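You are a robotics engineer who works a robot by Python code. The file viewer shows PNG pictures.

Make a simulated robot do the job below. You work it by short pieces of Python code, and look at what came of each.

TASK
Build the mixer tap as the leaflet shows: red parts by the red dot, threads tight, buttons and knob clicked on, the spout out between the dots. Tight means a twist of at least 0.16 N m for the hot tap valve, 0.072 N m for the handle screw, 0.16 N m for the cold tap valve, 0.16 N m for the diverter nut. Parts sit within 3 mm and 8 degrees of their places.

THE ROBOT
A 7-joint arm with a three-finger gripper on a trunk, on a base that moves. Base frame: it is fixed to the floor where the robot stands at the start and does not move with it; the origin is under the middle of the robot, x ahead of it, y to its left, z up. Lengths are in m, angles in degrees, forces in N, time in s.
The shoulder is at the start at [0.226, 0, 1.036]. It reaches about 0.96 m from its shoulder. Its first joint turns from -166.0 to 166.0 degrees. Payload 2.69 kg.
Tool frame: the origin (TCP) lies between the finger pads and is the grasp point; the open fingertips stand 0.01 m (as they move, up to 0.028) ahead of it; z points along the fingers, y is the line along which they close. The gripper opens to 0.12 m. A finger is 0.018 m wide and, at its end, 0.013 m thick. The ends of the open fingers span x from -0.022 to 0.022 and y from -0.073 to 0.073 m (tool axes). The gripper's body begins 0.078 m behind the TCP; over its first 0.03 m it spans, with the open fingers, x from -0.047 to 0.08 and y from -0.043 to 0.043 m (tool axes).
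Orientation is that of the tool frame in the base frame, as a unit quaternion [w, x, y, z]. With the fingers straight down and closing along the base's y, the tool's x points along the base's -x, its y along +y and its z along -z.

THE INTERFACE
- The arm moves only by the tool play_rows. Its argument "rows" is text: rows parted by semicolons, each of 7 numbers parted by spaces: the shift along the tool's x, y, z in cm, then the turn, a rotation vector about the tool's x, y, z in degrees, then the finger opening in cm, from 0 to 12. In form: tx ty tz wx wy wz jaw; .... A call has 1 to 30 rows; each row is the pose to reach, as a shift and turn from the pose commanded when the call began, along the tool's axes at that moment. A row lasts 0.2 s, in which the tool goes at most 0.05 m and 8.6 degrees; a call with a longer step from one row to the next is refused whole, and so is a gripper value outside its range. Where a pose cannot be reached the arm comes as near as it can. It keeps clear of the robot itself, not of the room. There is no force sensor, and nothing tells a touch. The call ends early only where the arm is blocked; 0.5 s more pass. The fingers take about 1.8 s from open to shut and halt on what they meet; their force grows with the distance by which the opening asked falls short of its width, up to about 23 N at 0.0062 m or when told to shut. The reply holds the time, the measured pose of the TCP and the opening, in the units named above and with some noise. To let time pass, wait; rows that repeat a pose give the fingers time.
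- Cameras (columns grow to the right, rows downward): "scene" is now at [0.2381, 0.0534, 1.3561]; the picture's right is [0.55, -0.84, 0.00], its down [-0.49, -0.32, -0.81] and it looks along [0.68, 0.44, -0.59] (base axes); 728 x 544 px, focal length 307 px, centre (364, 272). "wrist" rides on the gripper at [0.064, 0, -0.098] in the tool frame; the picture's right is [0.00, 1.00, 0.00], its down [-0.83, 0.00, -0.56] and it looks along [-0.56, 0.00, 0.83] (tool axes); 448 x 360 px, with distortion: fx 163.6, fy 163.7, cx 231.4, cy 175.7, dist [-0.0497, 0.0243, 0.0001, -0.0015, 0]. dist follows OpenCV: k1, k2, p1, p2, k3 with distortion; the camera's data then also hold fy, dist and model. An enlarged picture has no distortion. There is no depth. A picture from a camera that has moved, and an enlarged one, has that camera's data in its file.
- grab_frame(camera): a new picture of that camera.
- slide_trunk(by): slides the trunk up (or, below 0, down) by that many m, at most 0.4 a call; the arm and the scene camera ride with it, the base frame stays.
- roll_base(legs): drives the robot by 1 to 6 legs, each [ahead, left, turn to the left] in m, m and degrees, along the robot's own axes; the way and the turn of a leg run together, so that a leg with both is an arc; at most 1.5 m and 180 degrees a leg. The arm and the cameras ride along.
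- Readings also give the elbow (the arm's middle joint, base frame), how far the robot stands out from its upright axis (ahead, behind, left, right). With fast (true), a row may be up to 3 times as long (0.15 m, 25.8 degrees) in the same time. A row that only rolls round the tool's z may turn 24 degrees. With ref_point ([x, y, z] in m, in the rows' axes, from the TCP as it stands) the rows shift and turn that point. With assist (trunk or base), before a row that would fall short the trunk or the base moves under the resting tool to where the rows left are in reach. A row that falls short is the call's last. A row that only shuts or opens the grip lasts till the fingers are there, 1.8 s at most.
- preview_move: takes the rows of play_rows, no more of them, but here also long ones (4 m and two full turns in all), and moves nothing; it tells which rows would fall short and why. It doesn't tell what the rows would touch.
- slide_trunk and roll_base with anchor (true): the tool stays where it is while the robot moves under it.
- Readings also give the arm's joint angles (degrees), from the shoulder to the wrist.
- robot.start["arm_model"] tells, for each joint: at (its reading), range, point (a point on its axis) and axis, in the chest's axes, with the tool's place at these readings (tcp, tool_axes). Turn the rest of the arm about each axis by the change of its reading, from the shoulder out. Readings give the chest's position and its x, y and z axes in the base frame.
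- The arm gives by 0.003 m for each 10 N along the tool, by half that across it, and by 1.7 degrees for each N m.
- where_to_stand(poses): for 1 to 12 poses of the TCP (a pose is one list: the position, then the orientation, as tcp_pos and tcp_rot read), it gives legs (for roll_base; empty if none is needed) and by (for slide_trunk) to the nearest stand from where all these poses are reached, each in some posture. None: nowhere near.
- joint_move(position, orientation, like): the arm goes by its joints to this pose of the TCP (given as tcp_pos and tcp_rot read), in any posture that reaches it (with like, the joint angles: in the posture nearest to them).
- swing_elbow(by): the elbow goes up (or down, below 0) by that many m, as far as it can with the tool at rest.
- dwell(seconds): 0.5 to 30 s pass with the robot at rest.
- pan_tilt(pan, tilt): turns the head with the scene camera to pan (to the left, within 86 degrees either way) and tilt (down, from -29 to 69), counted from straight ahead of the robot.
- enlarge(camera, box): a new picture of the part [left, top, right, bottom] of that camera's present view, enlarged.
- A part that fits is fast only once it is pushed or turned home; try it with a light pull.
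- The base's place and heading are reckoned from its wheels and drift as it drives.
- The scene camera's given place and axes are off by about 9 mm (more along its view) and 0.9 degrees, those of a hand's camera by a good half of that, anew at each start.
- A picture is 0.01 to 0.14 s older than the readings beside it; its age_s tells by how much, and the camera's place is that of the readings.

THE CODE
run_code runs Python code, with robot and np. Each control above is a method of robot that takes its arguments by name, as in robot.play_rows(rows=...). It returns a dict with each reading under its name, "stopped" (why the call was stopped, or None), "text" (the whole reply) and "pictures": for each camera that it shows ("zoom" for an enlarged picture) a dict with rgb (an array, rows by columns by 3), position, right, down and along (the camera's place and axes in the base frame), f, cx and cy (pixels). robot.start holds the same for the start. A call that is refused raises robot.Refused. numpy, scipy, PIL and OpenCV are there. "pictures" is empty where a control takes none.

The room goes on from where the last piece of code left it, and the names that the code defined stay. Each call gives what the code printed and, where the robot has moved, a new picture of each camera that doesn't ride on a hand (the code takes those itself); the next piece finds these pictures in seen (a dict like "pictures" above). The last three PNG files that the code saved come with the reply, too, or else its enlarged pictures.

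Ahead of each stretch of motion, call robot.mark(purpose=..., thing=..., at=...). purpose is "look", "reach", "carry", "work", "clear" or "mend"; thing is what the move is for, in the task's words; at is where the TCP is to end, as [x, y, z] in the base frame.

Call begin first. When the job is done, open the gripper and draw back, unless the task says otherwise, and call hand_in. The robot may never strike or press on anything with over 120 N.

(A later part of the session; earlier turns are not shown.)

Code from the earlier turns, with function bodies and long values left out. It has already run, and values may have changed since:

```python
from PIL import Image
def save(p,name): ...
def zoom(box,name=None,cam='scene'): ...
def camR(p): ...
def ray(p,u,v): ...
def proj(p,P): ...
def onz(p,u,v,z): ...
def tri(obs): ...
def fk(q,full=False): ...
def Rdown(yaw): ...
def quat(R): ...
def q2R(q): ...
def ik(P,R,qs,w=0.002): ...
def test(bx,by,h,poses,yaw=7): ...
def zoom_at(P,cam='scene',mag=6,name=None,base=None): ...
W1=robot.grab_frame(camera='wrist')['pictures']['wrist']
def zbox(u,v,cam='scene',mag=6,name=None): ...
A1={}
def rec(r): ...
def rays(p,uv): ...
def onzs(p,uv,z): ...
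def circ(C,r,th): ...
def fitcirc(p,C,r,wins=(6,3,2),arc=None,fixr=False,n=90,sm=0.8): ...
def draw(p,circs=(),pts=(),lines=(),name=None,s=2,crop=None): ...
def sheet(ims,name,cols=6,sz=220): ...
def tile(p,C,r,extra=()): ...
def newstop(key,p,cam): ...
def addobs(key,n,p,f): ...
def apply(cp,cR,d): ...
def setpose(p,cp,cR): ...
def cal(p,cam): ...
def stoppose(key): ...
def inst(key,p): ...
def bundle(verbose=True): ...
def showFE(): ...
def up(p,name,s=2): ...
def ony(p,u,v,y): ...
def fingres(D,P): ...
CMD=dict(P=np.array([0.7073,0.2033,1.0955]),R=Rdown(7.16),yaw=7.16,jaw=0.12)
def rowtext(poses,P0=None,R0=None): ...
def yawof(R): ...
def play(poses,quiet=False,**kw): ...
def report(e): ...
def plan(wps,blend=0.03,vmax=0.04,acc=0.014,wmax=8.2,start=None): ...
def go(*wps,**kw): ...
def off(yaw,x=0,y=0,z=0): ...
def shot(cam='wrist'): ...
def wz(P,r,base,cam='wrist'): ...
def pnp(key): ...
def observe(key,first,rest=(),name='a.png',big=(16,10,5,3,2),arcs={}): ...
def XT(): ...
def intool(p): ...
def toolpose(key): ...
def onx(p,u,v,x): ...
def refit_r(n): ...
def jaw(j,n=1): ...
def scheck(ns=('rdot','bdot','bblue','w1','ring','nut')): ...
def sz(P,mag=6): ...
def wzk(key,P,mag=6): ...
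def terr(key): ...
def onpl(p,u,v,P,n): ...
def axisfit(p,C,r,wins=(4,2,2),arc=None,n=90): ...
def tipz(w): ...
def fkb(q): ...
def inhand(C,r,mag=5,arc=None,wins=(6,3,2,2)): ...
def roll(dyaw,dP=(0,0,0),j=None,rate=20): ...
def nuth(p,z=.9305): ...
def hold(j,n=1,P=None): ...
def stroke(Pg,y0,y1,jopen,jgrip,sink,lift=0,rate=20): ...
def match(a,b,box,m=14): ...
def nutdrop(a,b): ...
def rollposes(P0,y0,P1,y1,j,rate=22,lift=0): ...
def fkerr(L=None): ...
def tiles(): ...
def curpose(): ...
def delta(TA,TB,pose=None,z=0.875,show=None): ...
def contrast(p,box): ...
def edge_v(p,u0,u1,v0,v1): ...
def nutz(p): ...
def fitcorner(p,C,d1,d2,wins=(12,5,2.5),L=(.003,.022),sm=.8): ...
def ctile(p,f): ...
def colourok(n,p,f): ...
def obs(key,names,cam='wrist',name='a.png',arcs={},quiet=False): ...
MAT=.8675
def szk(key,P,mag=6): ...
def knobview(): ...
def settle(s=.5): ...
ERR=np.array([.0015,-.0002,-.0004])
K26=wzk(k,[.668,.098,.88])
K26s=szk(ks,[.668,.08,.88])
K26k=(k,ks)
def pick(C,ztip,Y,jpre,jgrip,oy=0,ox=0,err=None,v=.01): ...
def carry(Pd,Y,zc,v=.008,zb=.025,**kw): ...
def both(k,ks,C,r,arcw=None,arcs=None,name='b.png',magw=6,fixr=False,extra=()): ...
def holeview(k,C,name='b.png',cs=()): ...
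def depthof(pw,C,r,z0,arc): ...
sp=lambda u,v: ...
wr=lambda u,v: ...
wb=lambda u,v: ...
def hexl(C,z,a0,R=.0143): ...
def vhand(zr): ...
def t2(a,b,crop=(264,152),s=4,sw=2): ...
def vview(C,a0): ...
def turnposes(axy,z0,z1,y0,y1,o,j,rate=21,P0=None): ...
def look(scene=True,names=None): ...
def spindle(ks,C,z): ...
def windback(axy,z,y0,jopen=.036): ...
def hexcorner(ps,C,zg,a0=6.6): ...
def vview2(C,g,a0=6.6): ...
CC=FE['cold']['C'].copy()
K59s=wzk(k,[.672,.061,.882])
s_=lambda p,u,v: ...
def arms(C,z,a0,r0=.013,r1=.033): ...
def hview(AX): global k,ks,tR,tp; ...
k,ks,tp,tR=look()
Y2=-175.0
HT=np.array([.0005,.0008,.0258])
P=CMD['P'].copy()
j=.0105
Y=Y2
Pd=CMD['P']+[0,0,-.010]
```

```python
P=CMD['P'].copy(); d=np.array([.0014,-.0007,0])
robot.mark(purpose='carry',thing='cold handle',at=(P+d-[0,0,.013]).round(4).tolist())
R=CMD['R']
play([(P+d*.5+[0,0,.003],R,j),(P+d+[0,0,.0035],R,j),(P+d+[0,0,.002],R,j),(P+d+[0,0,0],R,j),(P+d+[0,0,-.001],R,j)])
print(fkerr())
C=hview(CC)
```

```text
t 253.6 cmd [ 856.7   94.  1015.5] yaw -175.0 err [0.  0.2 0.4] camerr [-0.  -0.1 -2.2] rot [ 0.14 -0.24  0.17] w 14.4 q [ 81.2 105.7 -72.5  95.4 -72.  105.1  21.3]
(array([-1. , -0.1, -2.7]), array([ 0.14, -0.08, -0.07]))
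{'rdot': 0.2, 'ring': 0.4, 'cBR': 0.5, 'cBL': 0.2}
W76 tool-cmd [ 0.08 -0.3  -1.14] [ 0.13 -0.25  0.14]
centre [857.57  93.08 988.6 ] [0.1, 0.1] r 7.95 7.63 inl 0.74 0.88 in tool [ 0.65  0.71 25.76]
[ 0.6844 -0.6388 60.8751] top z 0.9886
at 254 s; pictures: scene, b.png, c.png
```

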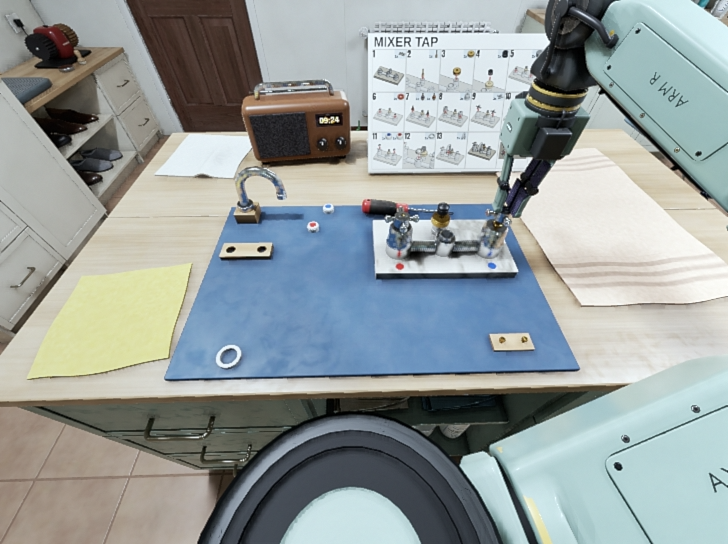

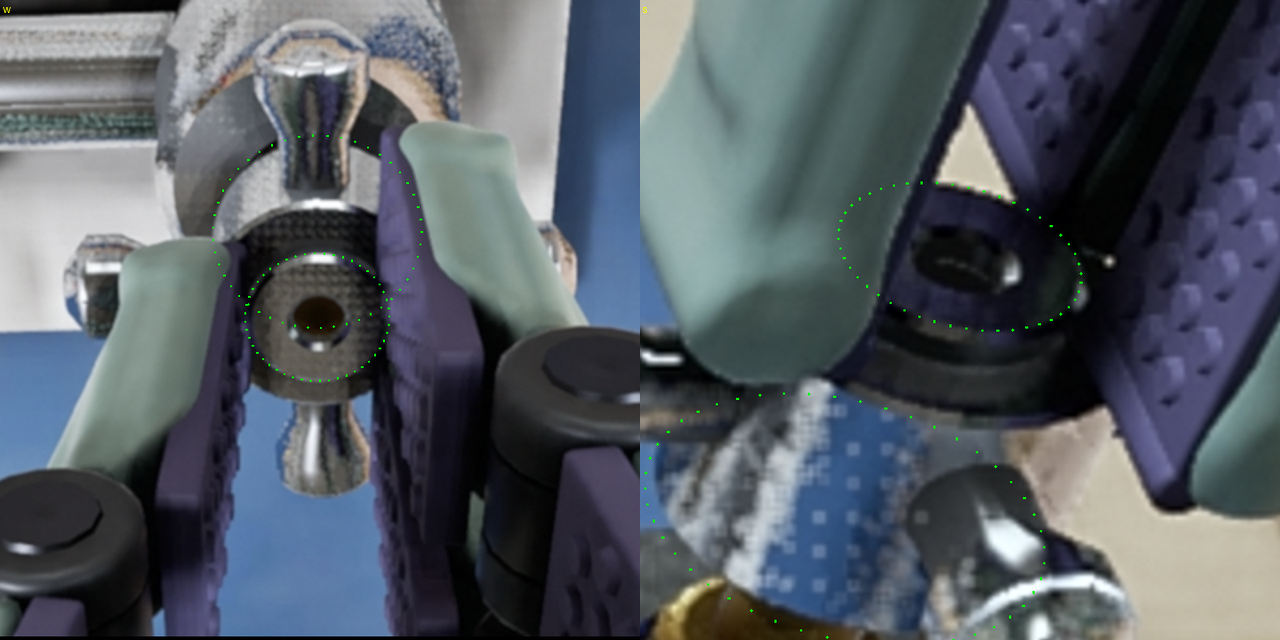

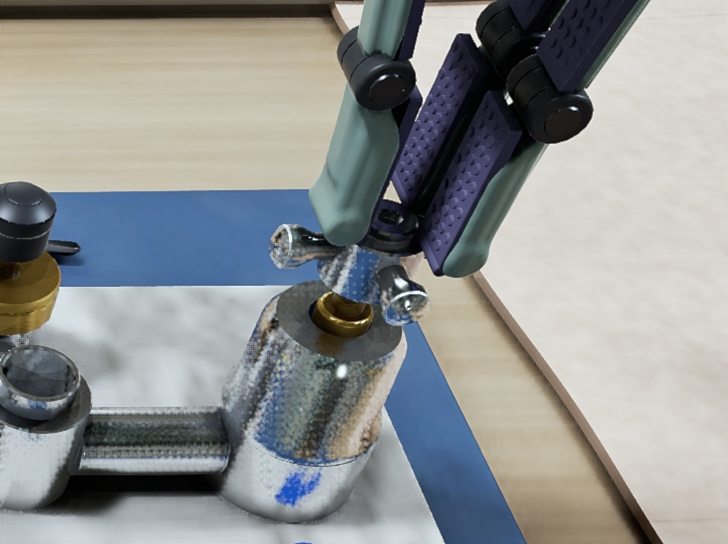

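```python
Pd=np.r_[CMD['P'][:2]+[-.0004,.0003],1.0012]
robot.mark(purpose='work',thing='cold handle',at=Pd.round(4).tolist())
go((Pd,Y,j,.005))
print(fkerr())
C=hview(CC)
```

```text
t 254.6 cmd [ 856.3   94.3 1001.2] yaw -175.0 err [-0.5  0.3  2.5] camerr [0.4 0.9 1.8] rot [-0.08 -0.19  0.2 ] w 14.4 q [ 82.2 108.  -75.8  96.5 -70.2 101.2  20.7]
(array([-0. ,  1.1,  1. ]), array([-0.01, -0.17, -0.  ]))
{'rdot': 0.2, 'ring': 0.2, 'cBR': 0.4, 'cBL': 0.7}
W77 tool-cmd [0.83 0.67 2.12] [-0.01 -0.29  0.19]
centre [857.84  94.33 977.41] [0.1, 0.1] r 7.96 7.75 inl 0.76 0.88 in tool [ 0.56  0.66 25.92]
[ 0.9602  0.6098 49.689 ] top z 0.9774
at 255 s; pictures: scene, b.png, c.png
```

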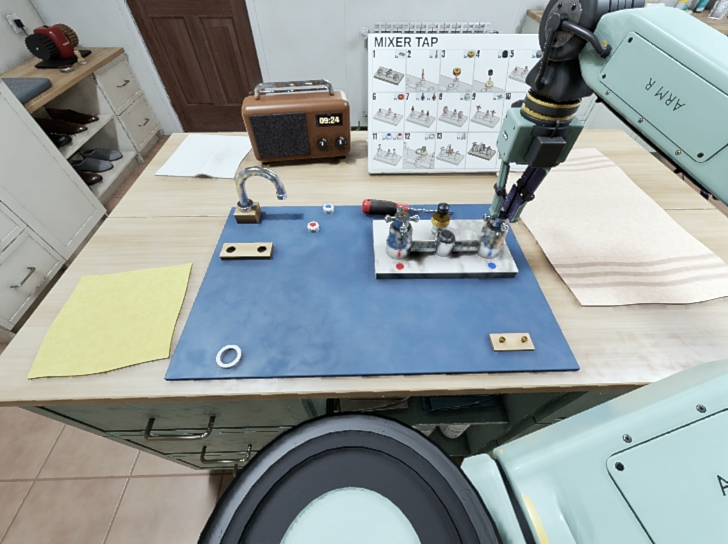

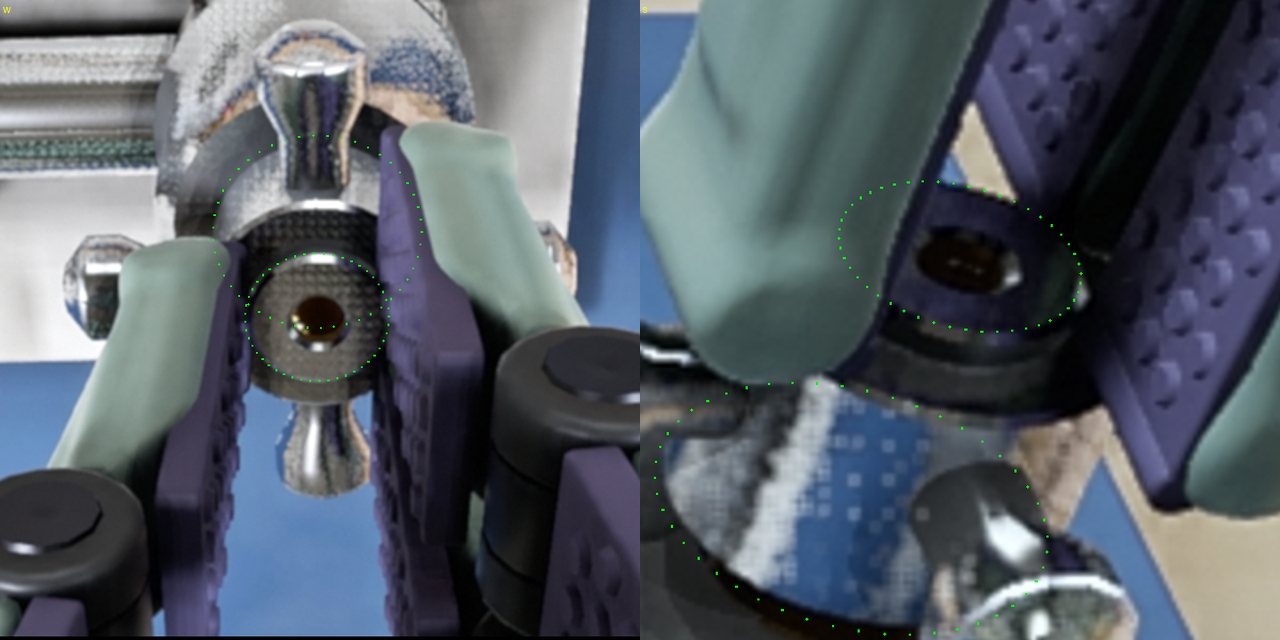

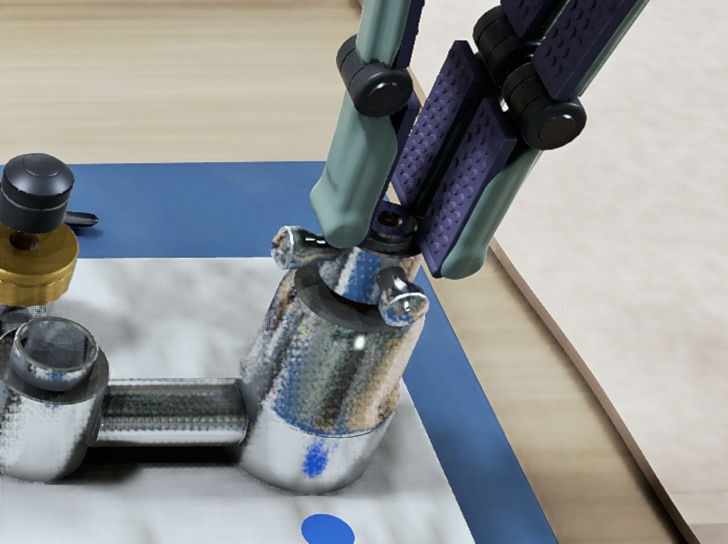

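```python
HCa=np.array([.8378,.2627,.9775]); CCa=np.array([.8575,.0938,.9775])
ps=szk(ks,[.67,.08,.88]); save(ps,'a.png')
Image.fromarray(ps['rgb']).crop((200,130,530,400)).resize((1320,1080),Image.LANCZOS).save('a.png')
for nm in ['K26','K26s','K59s']:
    v=globals()[nm]; print(nm,type(v), (list(v.keys())[:12] if isinstance(v,dict) else len(v)))
print(K26k, type(A1['scr']))
save(szk(ks,[.975,.24,.88],5),'b.png')
```

```text
K26 <class 'dict'> ['position', 'right', 'down', 'along', 'f', 'cx', 'cy', 'age_s', 'rgb']
K26s <class 'dict'> ['position', 'right', 'down', 'along', 'f', 'cx', 'cy', 'age_s', 'rgb']
K59s <class 'dict'> ['position', 'right', 'down', 'along', 'f', 'cx', 'cy', 'age_s', 'rgb']
('W26', 'S26') <class 'dict'>
at 255 s; pictures: a.png, b.png
```

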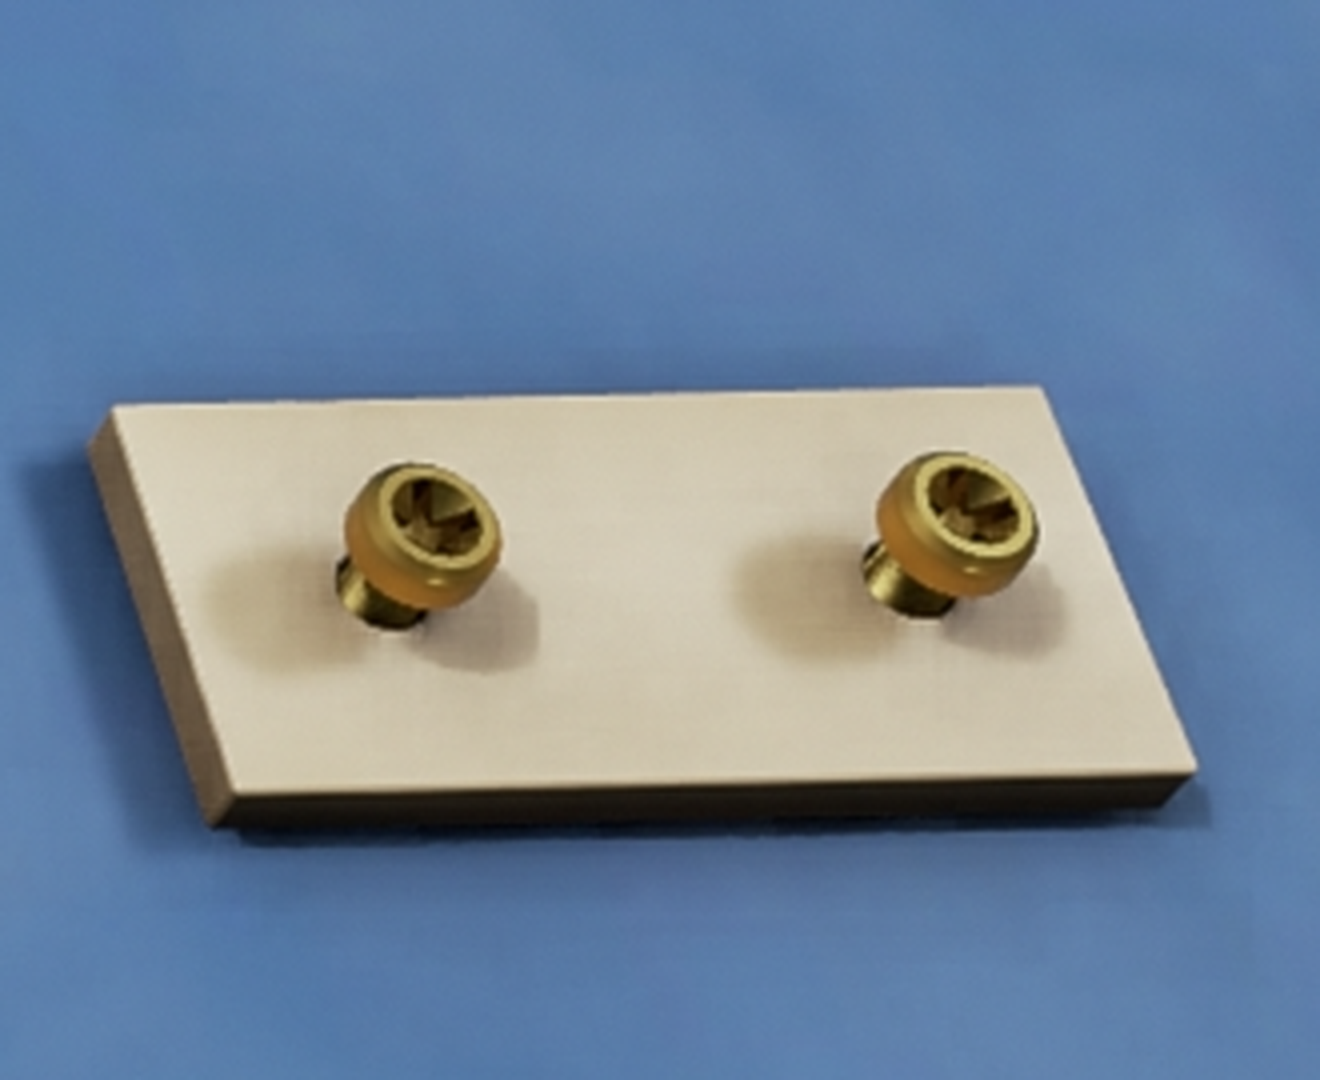

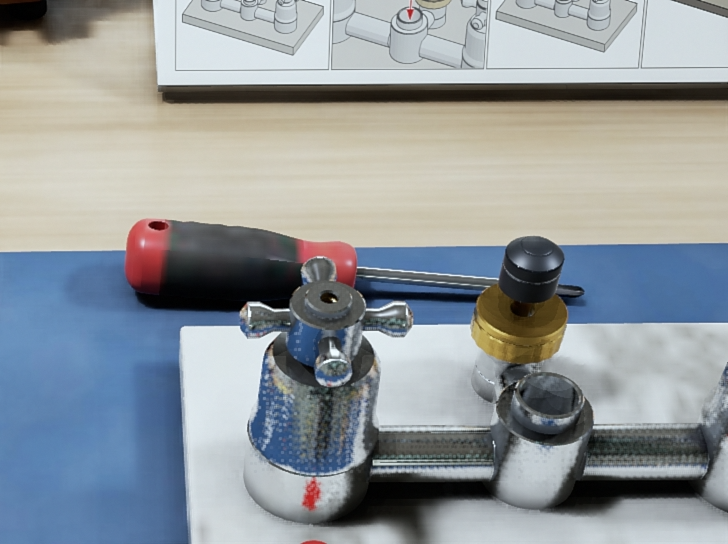

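```python
PS=ps
views=[('PS',PS),('K26',K26),('K26s',K26s),('K59s',K59s),('A1',A1['scr'])]
ims=[]
for nm,p in views:
    print(nm,np.round(p['position'],3),p['rgb'].shape,round(p['f']))
    for S in ([.668,.098,.883],[.672,.061,.883]):
        u,v=proj(p,np.array(S)); s=p['f']/np.linalg.norm(np.array(S)-p['position'])*.016
        ims.append((nm+' %d %d %d'%(u,v,s),Image.fromarray(p['rgb']).crop((int(u-s),int(v-s),int(u+s),int(v+s)))))
sheet(ims,'a.png',cols=4,sz=330)
```

```text
PS [0.424 0.289 1.314] (544, 728, 3) 1843
K26 [0.737 0.177 1.02 ] (358, 448, 3) 972
K26s [0.424 0.289 1.312] (544, 728, 3) 1843
K59s [0.787 0.059 1.04 ] (358, 448, 3) 974
A1 [0.42  0.292 1.334] (544, 728, 3) 1843
at 255 s; pictures: a.png
```

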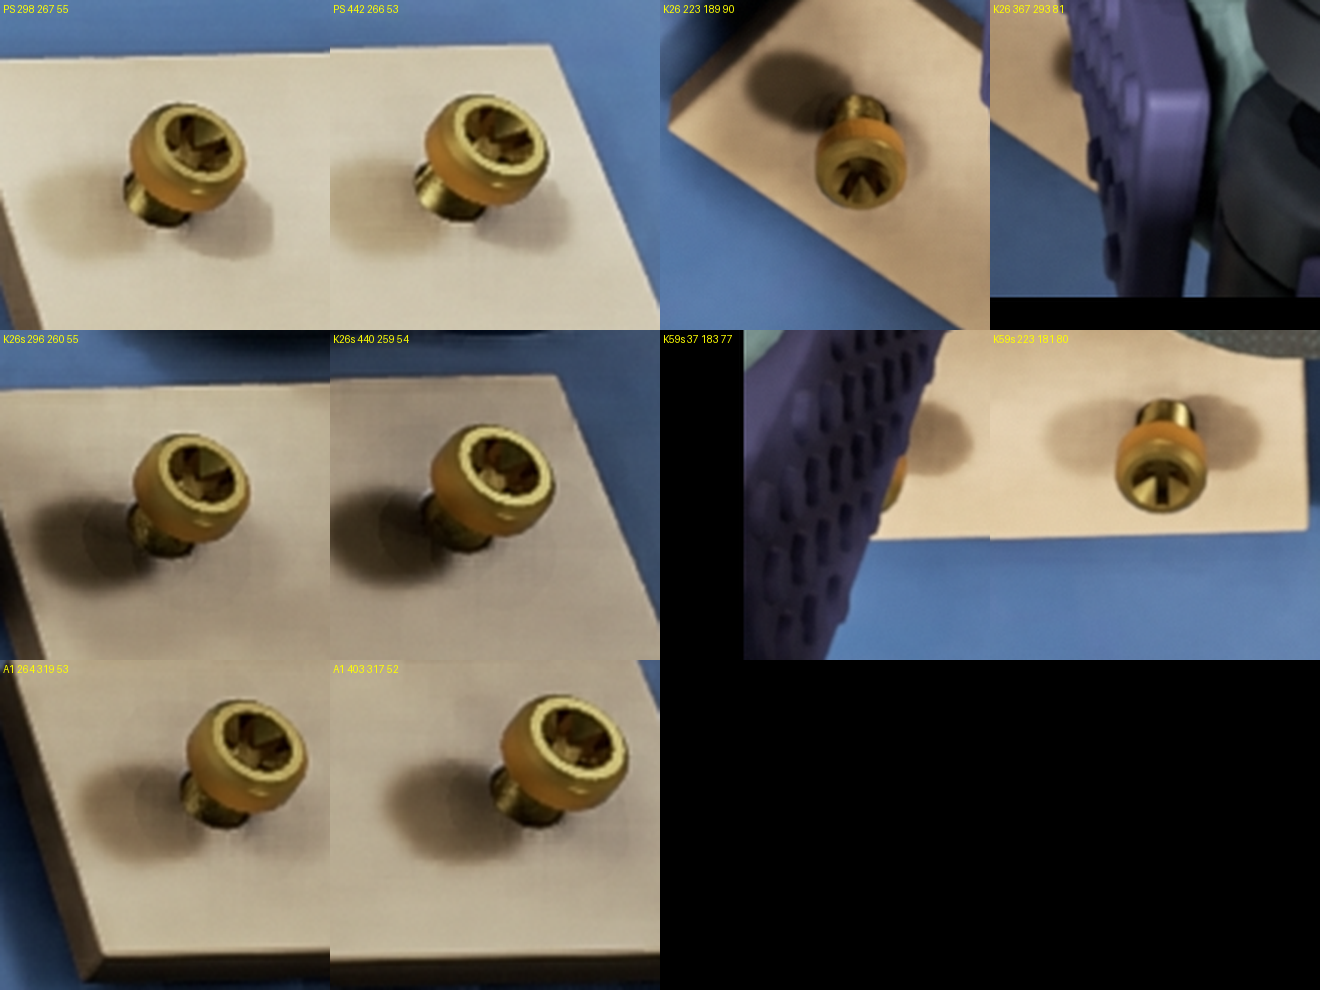

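```python
SC=[];ims=[]
for (pw,uw),us in (((K26,(243.2,197.7)),(307.7,258.7)),((K59s,(226,176.2)),(442.7,255.8))):
    P,e=tri([(pw,*uw),(PS,*us)]); print(P*1e3,e)
    f=fitcirc(pw,P,.0031,wins=(2,1.5)); g=fitcirc(PS,P,.0031,wins=(2,1.5))
    P,e=tri([(pw,*f['uv']),(PS,*g['uv'])]); print(P*1e3,e,f['r'],g['r'])
    SC.append(P)
    for p in (pw,PS):
        u,v=proj(p,P-[0,0,.004]); s=p['f']/np.linalg.norm(P-p['position'])*.010
        ims.append(('',draw(p,[(P,.0031),(P-[0,0,.0045],.0048),(P-[0,0,.011],.0028)],crop=[u-s,v-s,u+s,v+s],s=8)))
sheet(ims,'a.png',cols=2,sz=560)
# block top height from its corners
cs=np.array([(113,405),(1043,386),(1196,770),(236,794),(216,827),(1162,806),(89,446)])/4+[200,130]
for i,jx in ((3,4),(2,5),(0,6)):
    B=onz(PS,*cs[jx],MAT); o,d=ray(PS,*cs[i]); t=((B-o)[:2]@d[:2])/(d[:2]@d[:2]); print('block top',(o+t*d).round(4))
```

```text
[670.0858  95.4386 884.3721] [0.3, 0.3]
[669.9987  95.2311 884.1447] [0.1, 0.1] 0.002749252533270971 0.002794018096476413
[674.3657  60.7432 884.2876] [0.1, 0.1]
[674.1402  60.7583 884.426 ] [0.1, 0.1] 0.003214176932753591 0.002788493457046871
block top [0.6554 0.1065 0.872 ]
block top [0.663  0.0447 0.8727]
block top [0.6826 0.1103 0.873 ]
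at 255 s; pictures: a.png
```

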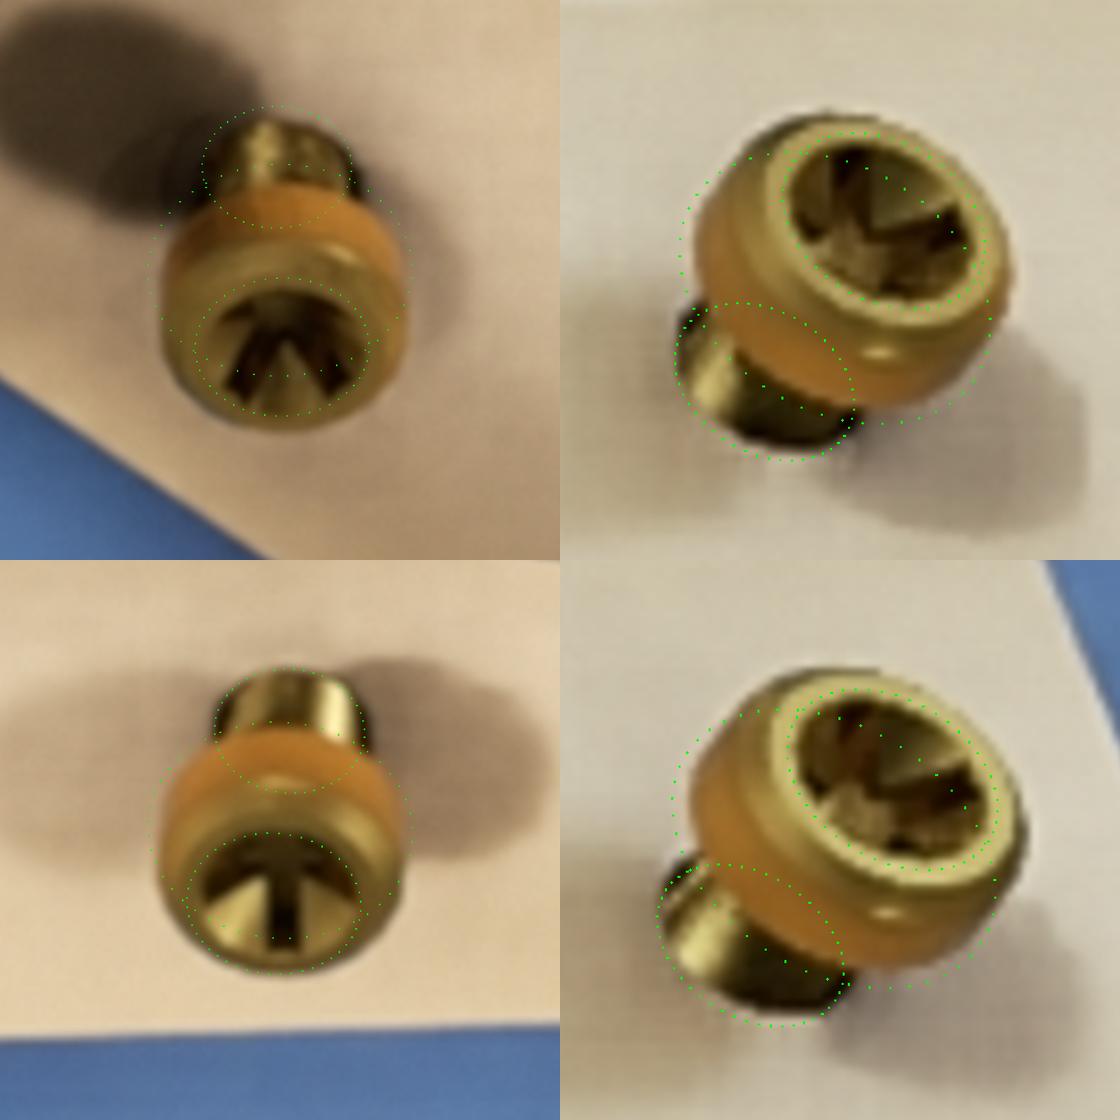

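```python
P=CMD['P'].copy(); R=CMD['R']
robot.mark(purpose='clear',thing='cold handle',at=(P+[0,0,.025]).round(4).tolist())
P1=P+[0,0,.0022]
play([(P1,R,.0105),(P1,R,.021)],quiet=True)
Y=-175.; S=SC[1]; OX=.0065
Ph=np.r_[S[:2],.9175]-off(Y,OX,0)-ERR*[.6,1,0]
robot.mark(purpose='reach',thing='handle screw',at=Ph.round(4).tolist())
go((P1+[0,0,.025],Y,.021,.02),(np.r_[.76,.075,1.028],Y,.021),(np.r_[Ph[:2],.97],Y,.021),(Ph,Y,.021,.012),blend=.03)
print(fkerr())
k,ks,tp,tR=look()
C=both(k,ks,S,.003,magw=6)
```

```text
t 258.5 cmd [666.8  60.4 917.5] yaw -175.0 err [-1.2 -1.1 -1.1] camerr [ 0.4  0.4 -0.7] rot [ 0.01 -0.28  0.16] w 21.2 q [115.7 100.1 -74.5 130.  -72.3  94.9  18.8]
(array([-0.3, -0.4, -2.3]), array([ 0.04, -0.2 , -0.17]))
no landmarks
W78 tool-cmd [ 0.37  0.37 -0.71] [ 0.01 -0.28  0.16]
centre [673.7   60.71 885.36] [0.2, 0.2] r 3.14 3.32 inl 0.68 0.87 in tool [ 6.38  0.63 31.47]
at 258 s; pictures: scene, b.png
```

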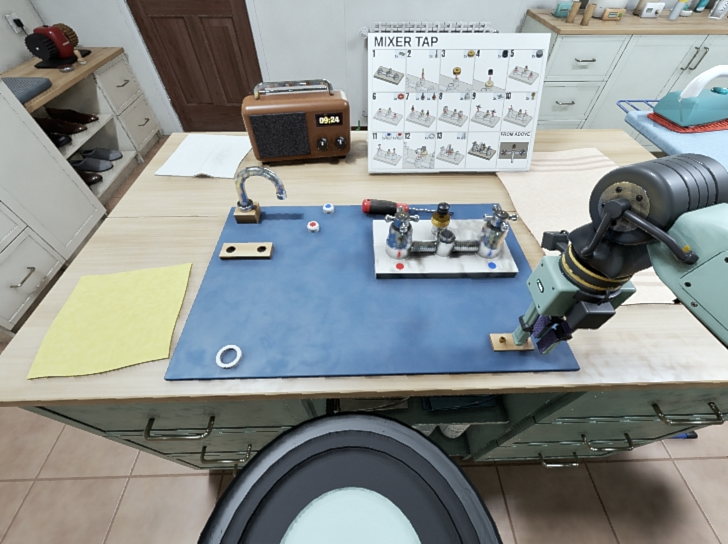

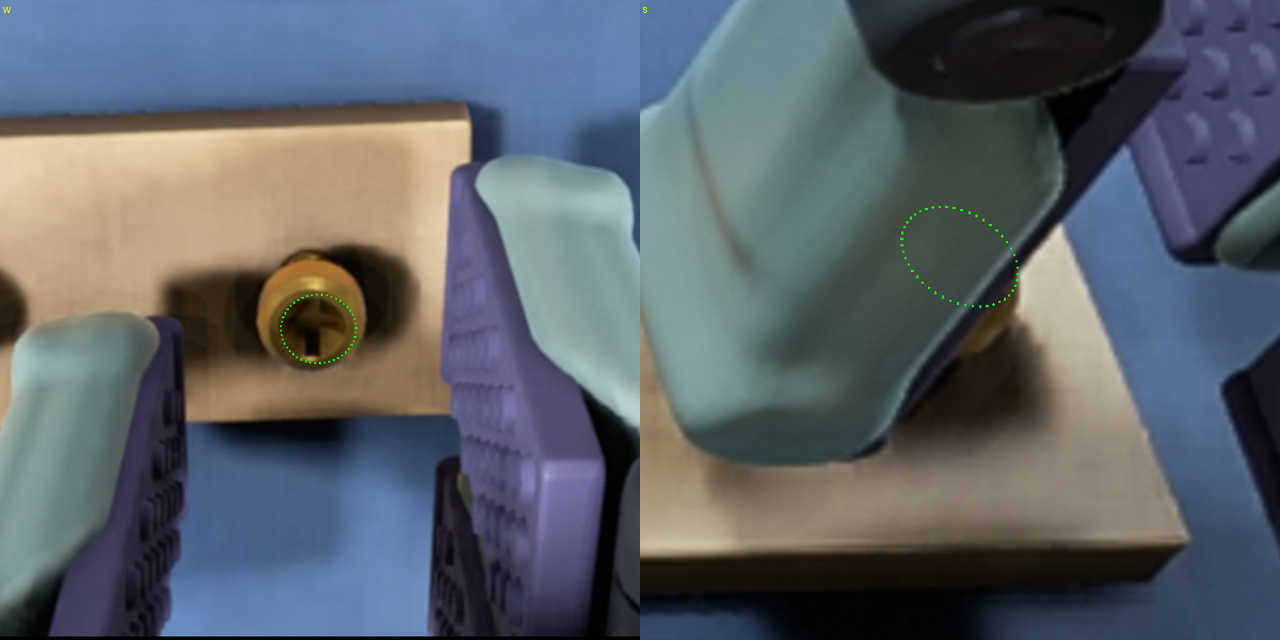

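```python
def scrfit(zt,x0=.0065,y0=0,name='a.png',show=True):
    C=np.array([x0,y0,zt]); u,v=proj(intool(W1),C); pw=intool(zbox(u,v,'wrist',6))
    f=fitcirc(pw,C+[0,0,.001],.0044,wins=(8,4,2),arc=[(-60,60)],fixr=True,n=40)
    g=fitcirc(pw,f['C']+[0,0,.0033],.0044,wins=(6,3,2),arc=[(120,240)],fixr=True,n=40)
    print('near rim',(f['C']*1e3).round(2),round(f['inl'],2),'far bottom rim',(g['C']*1e3).round(2),round(g['inl'],2))
    u,v=proj(pw,C); im=draw(pw,[(f['C'],.0044),(g['C'],.0044)],crop=[u-70,v-80,u+70,v+60],s=6)
    if show: im.save(name)
    return pw,f['C'],g['C']
pw,a,b=scrfit(.0324)
zoom([495,88,495+48,88+40],'b.png')
```

```text
near rim [ 7.41  0.02 33.4 ] 1.0 far bottom rim [ 7.46 -0.18 36.7 ] 0.6
at 258 s; pictures: a.png, b.png
```

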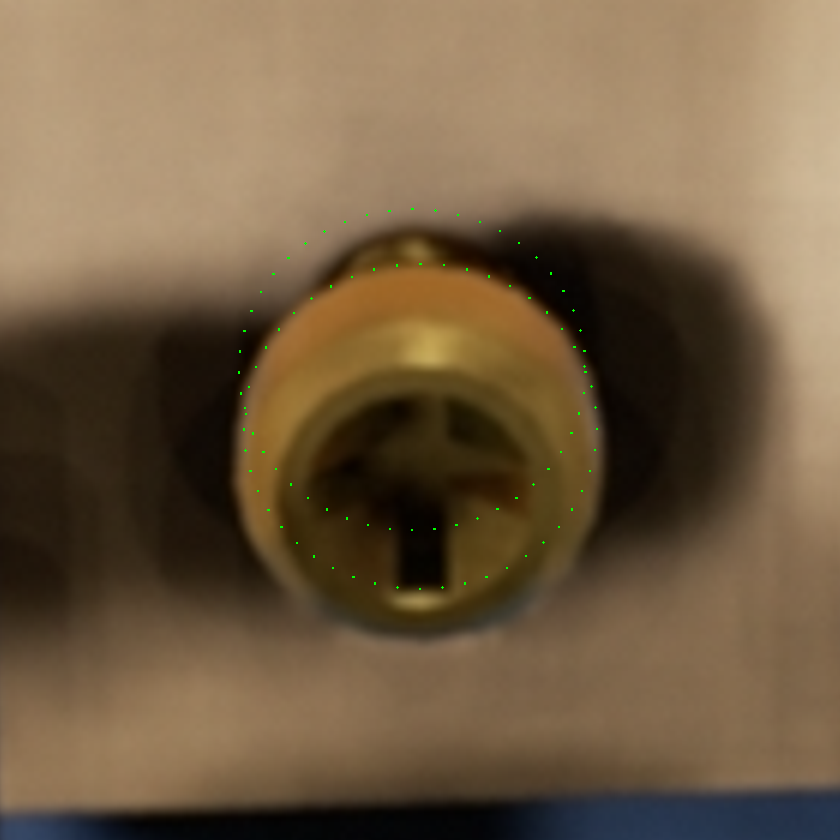

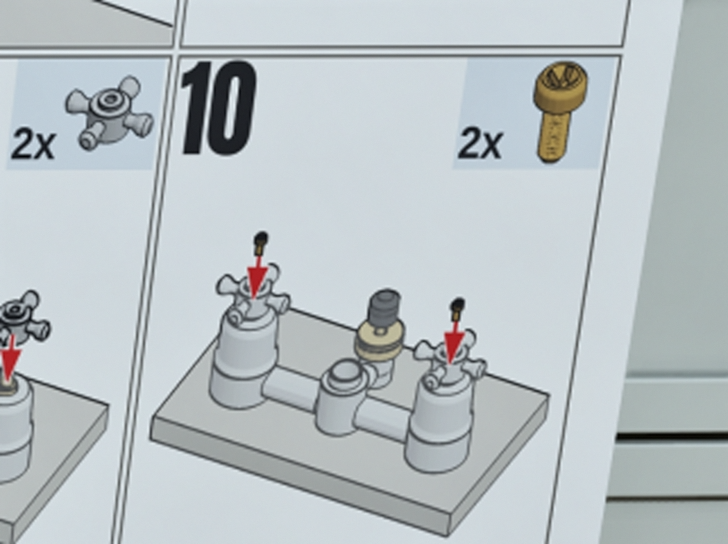

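```python
def scrfit(zt,x0=.0065,y0=0,name='a.png',show=True):
    C=np.array([x0,y0,zt]); u,v=proj(intool(W1),C); pw=intool(zbox(u,v,'wrist',6))
    f=fitcirc(pw,C+[0,0,.001],.0044,wins=(8,4,2),arc=[(125,235)],fixr=True,n=40)
    g=fitcirc(pw,f['C']+[0,0,.0033],.0044,wins=(5,3,2),arc=[(-55,55)],fixr=True,n=40)
    print('top rim',(f['C']*1e3).round(2),round(f['inl'],2),'bottom rim',(g['C']*1e3).round(2),round(g['inl'],2))
    u,v=proj(pw,C); im=draw(pw,[(f['C'],.0044),(g['C'],.0044)],crop=[u-110,v-110,u+110,v+90],s=4)
    if show: im.save(name)
    return pw,f['C'],g['C']
Pg=np.r_[CMD['P'][:2]+[-.0009,0],.9078]
robot.mark(purpose='reach',thing='handle screw',at=Pg.round(4).tolist())
go((Pg,Y,.016,.005))
print(fkerr())
k,ks,tp,tR=look()
pw,a,b=scrfit(tp[2]-.8843)
save(szk(ks,S),'b.png')
```

```text
t 259.3 cmd [665.9  60.4 907.8] yaw -175.0 err [-1.3 -0.4 -1.5] camerr [ 1.4 -0.8 -1.7] rot [-0.03 -0.19  0.29] w 16.4 q [116.   99.4 -75.8 130.6 -73.7  94.2  18.7]
(array([-0.3, -1.5, -2.6]), array([ 0.01, -0.27, -0.13]))
no landmarks
W79 tool-cmd [ 1.44 -0.76 -1.71] [-0.03 -0.19  0.29]
top rim [ 7.75 -0.6  22.79] 0.88 bottom rim [ 7.58 -0.91 26.09] 1.0
at 259 s; pictures: scene, a.png, b.png
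```

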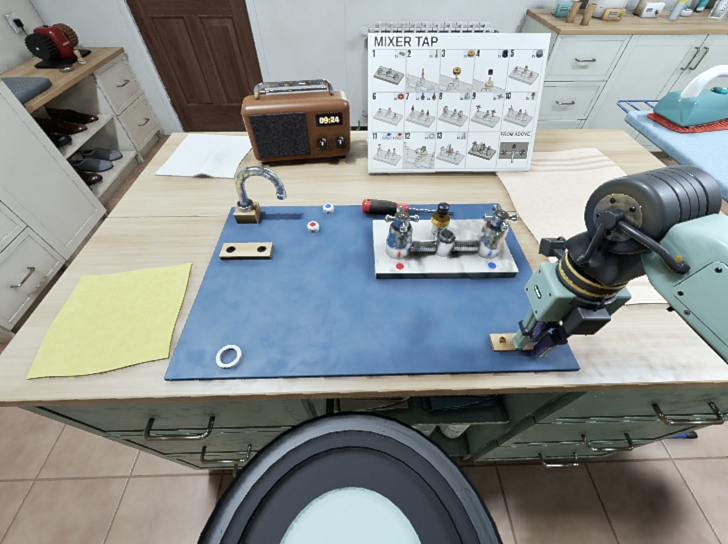

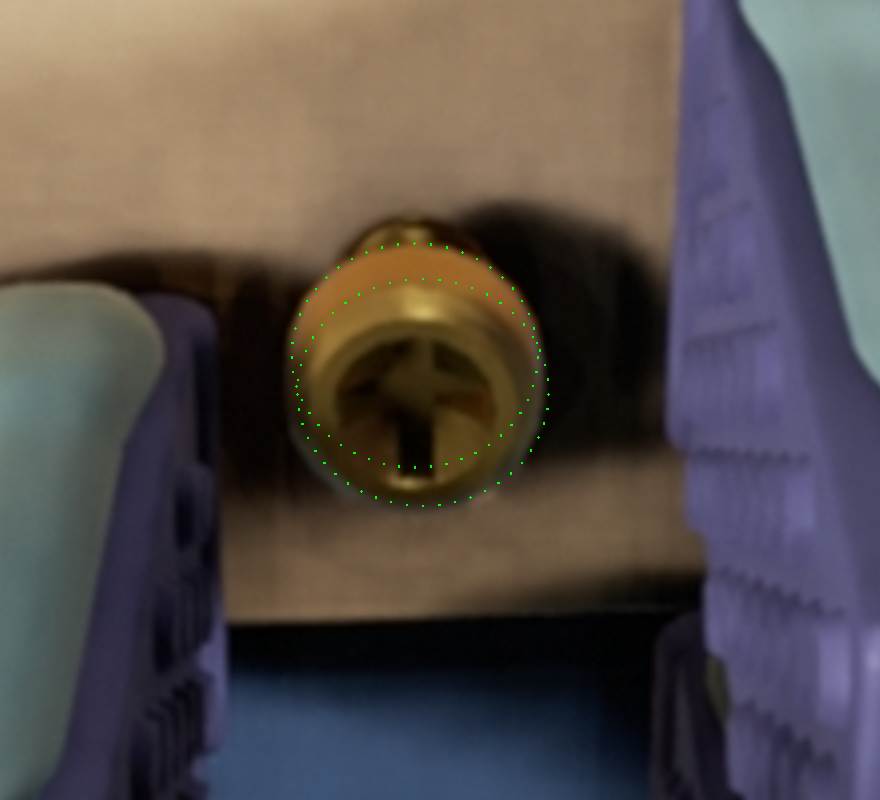

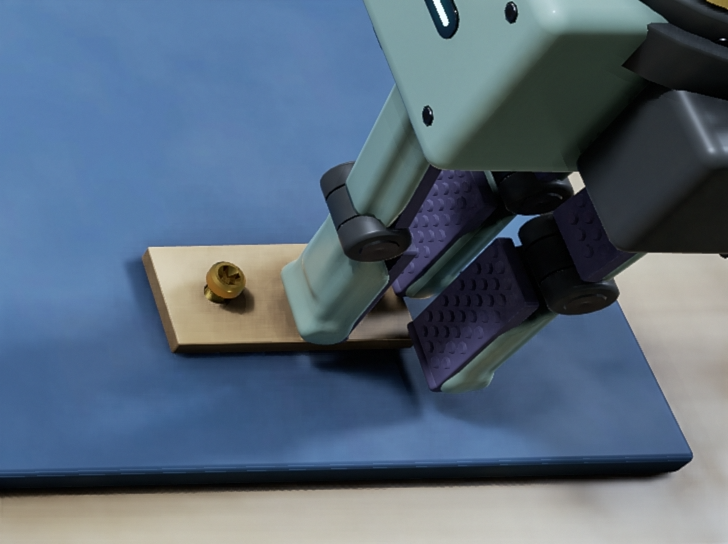

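```python
Pg=CMD['P']+[.0007,.0005,.0007]
robot.mark(purpose='reach',thing='handle screw',at=Pg.round(4).tolist())
play([(Pg,CMD['R'],.012)]*3)
print(fkerr())
k,ks,tp,tR=look()
pw,a,b=scrfit(tp[2]-.8843,name='b.png')
if .0052<b[0]<.0075 and abs(b[1])<.001:
    play(hold(.002,2)); print(fkerr()); k,ks,tp,tR=look(); pw,a,b=scrfit(tp[2]-.8843)
```

```text
t 260.0 cmd [666.6  60.9 908.5] yaw -175.0 err [ 1.1 -2.  -1.2] camerr [-0.2 -1.5 -1.5] rot [-0.04 -0.26  0.16] w 12.5 q [115.8  99.5 -75.7 130.5 -73.6  94.3  18.7]
(array([-0.3, -1.6, -2.3]), array([-0.05, -0.22, -0.  ]))
no landmarks
W80 tool-cmd [-0.15 -1.52 -1.49] [-0.04 -0.26  0.16]
top rim [ 6.82 -0.9  23.71] 0.82 bottom rim [ 6.75 -0.95 27.01] 1.0
t 261.0 cmd [666.6  60.9 908.5] yaw -175.0 err [ 1.1 -2.  -1.2] camerr [-0.2 -1.5 -1.5] rot [-0.04 -0.26  0.16] w 9.2 q [115.8  99.5 -75.7 130.5 -73.6  94.3  18.7]
(array([-0.3, -1.6, -2.3]), array([-0.05, -0.22, -0.  ]))
no landmarks
W81 tool-cmd [-0.15 -1.53 -1.49] [-0.04 -0.26  0.16]
top rim [ 6.85 -0.19 23.71] 0.75 bottom rim [ 6.67  0.11 27.01] 0.97
at 261 s; pictures: scene, b.png, a.png
```

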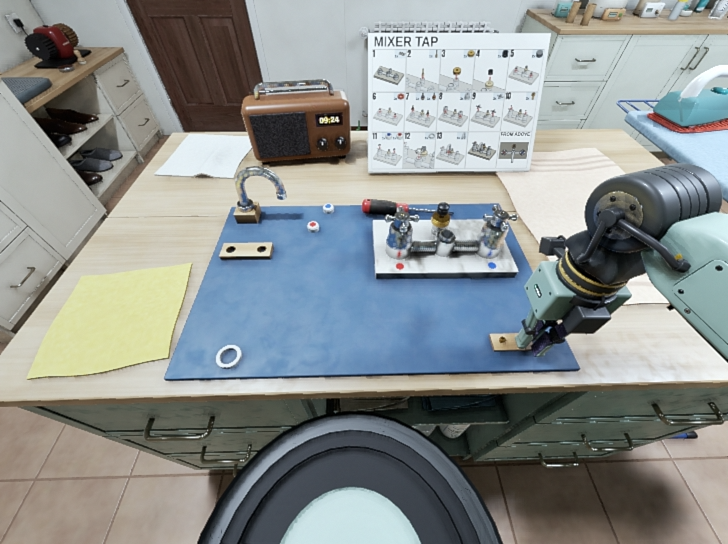

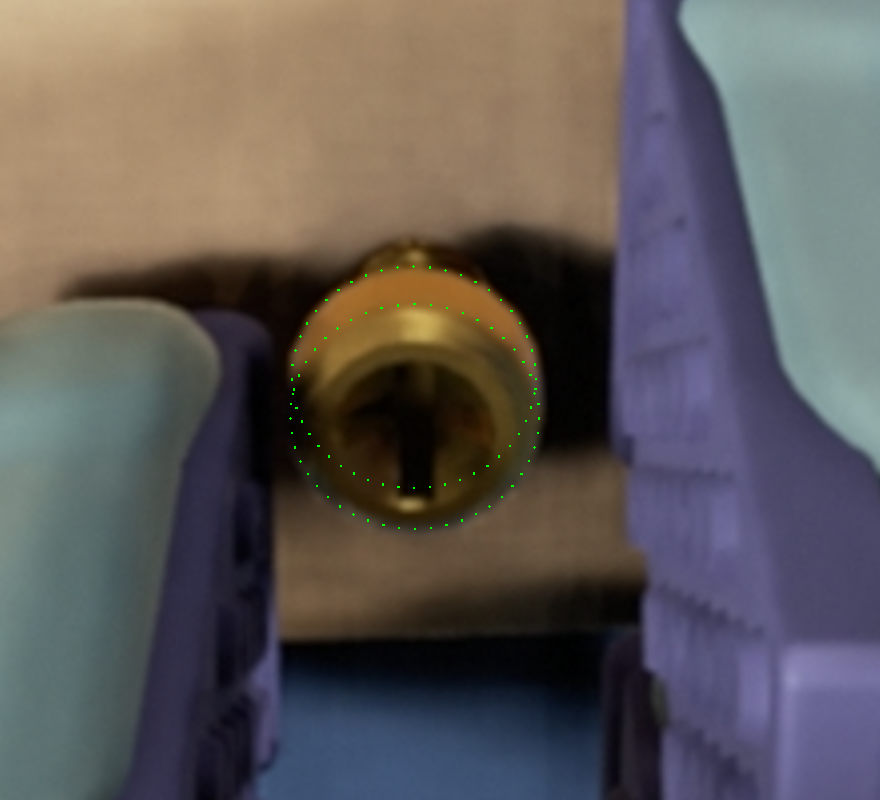

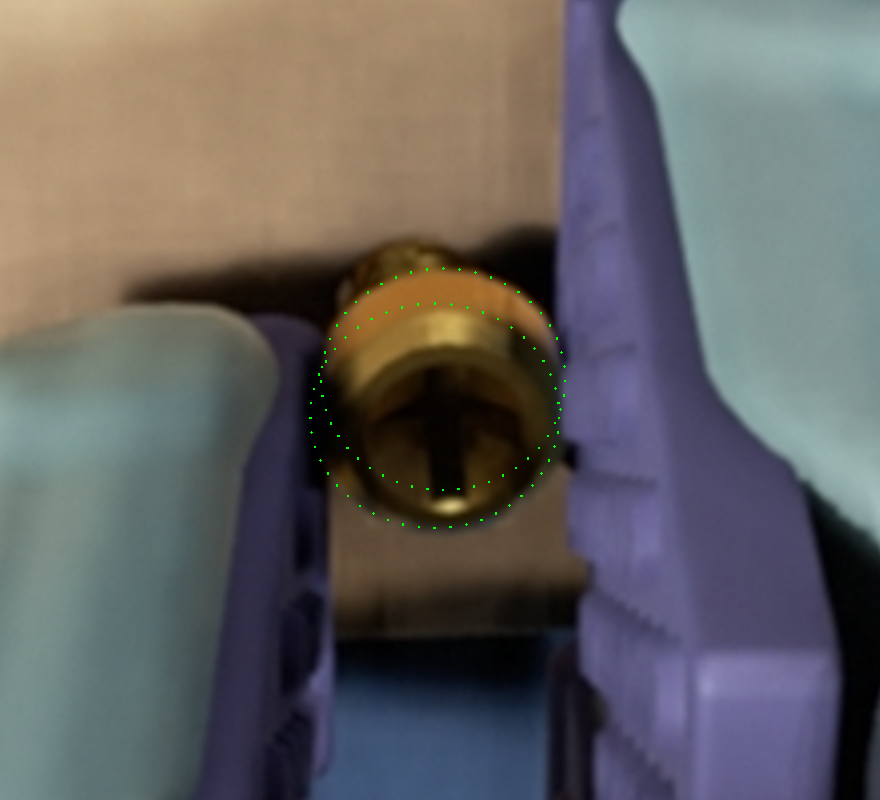

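```python
SO=np.array([.0067,0.0])
Pd=np.r_[CCa[:2],1.0205]-off(Y,*SO)-[.0006,0,0]
robot.mark(purpose='carry',thing='handle screw',at=(Pd-[0,0,.012]).round(4).tolist())
P=CMD['P'].copy(); j=.002
go((P+[0,0,.016],Y,j,.008),(P+[.005,0,.08],Y,j,.035),(np.r_[.76,.078,1.036],Y,j),(np.r_[Pd[:2],1.036],Y,j,.03),(Pd,Y,j,.007),blend=.028)
print(fkerr())
k,ks,tp,tR=look()
pw,a,b=scrfit(.0227)
Ct=tp+tR@np.array([b[0],0,.0227])
ps=szk(ks,Ct-[0,0,.012]); u,v=proj(ps,Ct-[0,0,.012])
draw(ps,[(Ct-[0,0,.0045],.0044),(Ct-[0,0,.0165],.0025),(CCa,.008),(CCa,.003)],crop=[u-70,v-60,u+70,v+70],s=7,name='b.png')
pw=wzk(k,CCa); draw(pw,[(CCa,.008),(CCa,.003),(Ct-[0,0,.0165],.0025)],name='c.png',s=2)
print((Ct-CCa)*1e3)
```

```text
t 263.8 cmd [ 850.2   93.2 1020.5] yaw -175.0 err [ 0.3 -0.  -0.1] camerr [ 1.1  0.3 -0.8] rot [0.09 0.17 0.3 ] w 9.2 q [ 83.3 111.1 -75.8  95.7 -67.  101.1  19.5]
(array([-0.5,  0.6, -0.2]), array([ 0.13,  0.09, -0.01]))
{'rdot': 0.1, 'ring': 0.3, 'cBR': 0.5, 'cBL': 0.6}
W82 tool-cmd [ 0.55  0.23 -0.42] [0.05 0.05 0.24]
top rim [ 6.78  0.02 23.7 ] 0.9 bottom rim [ 6.66  0.06 27.  ] 1.0
[-0.1079  0.2784 19.8743]
at 264 s; pictures: scene, a.png, b.png, c.png
```

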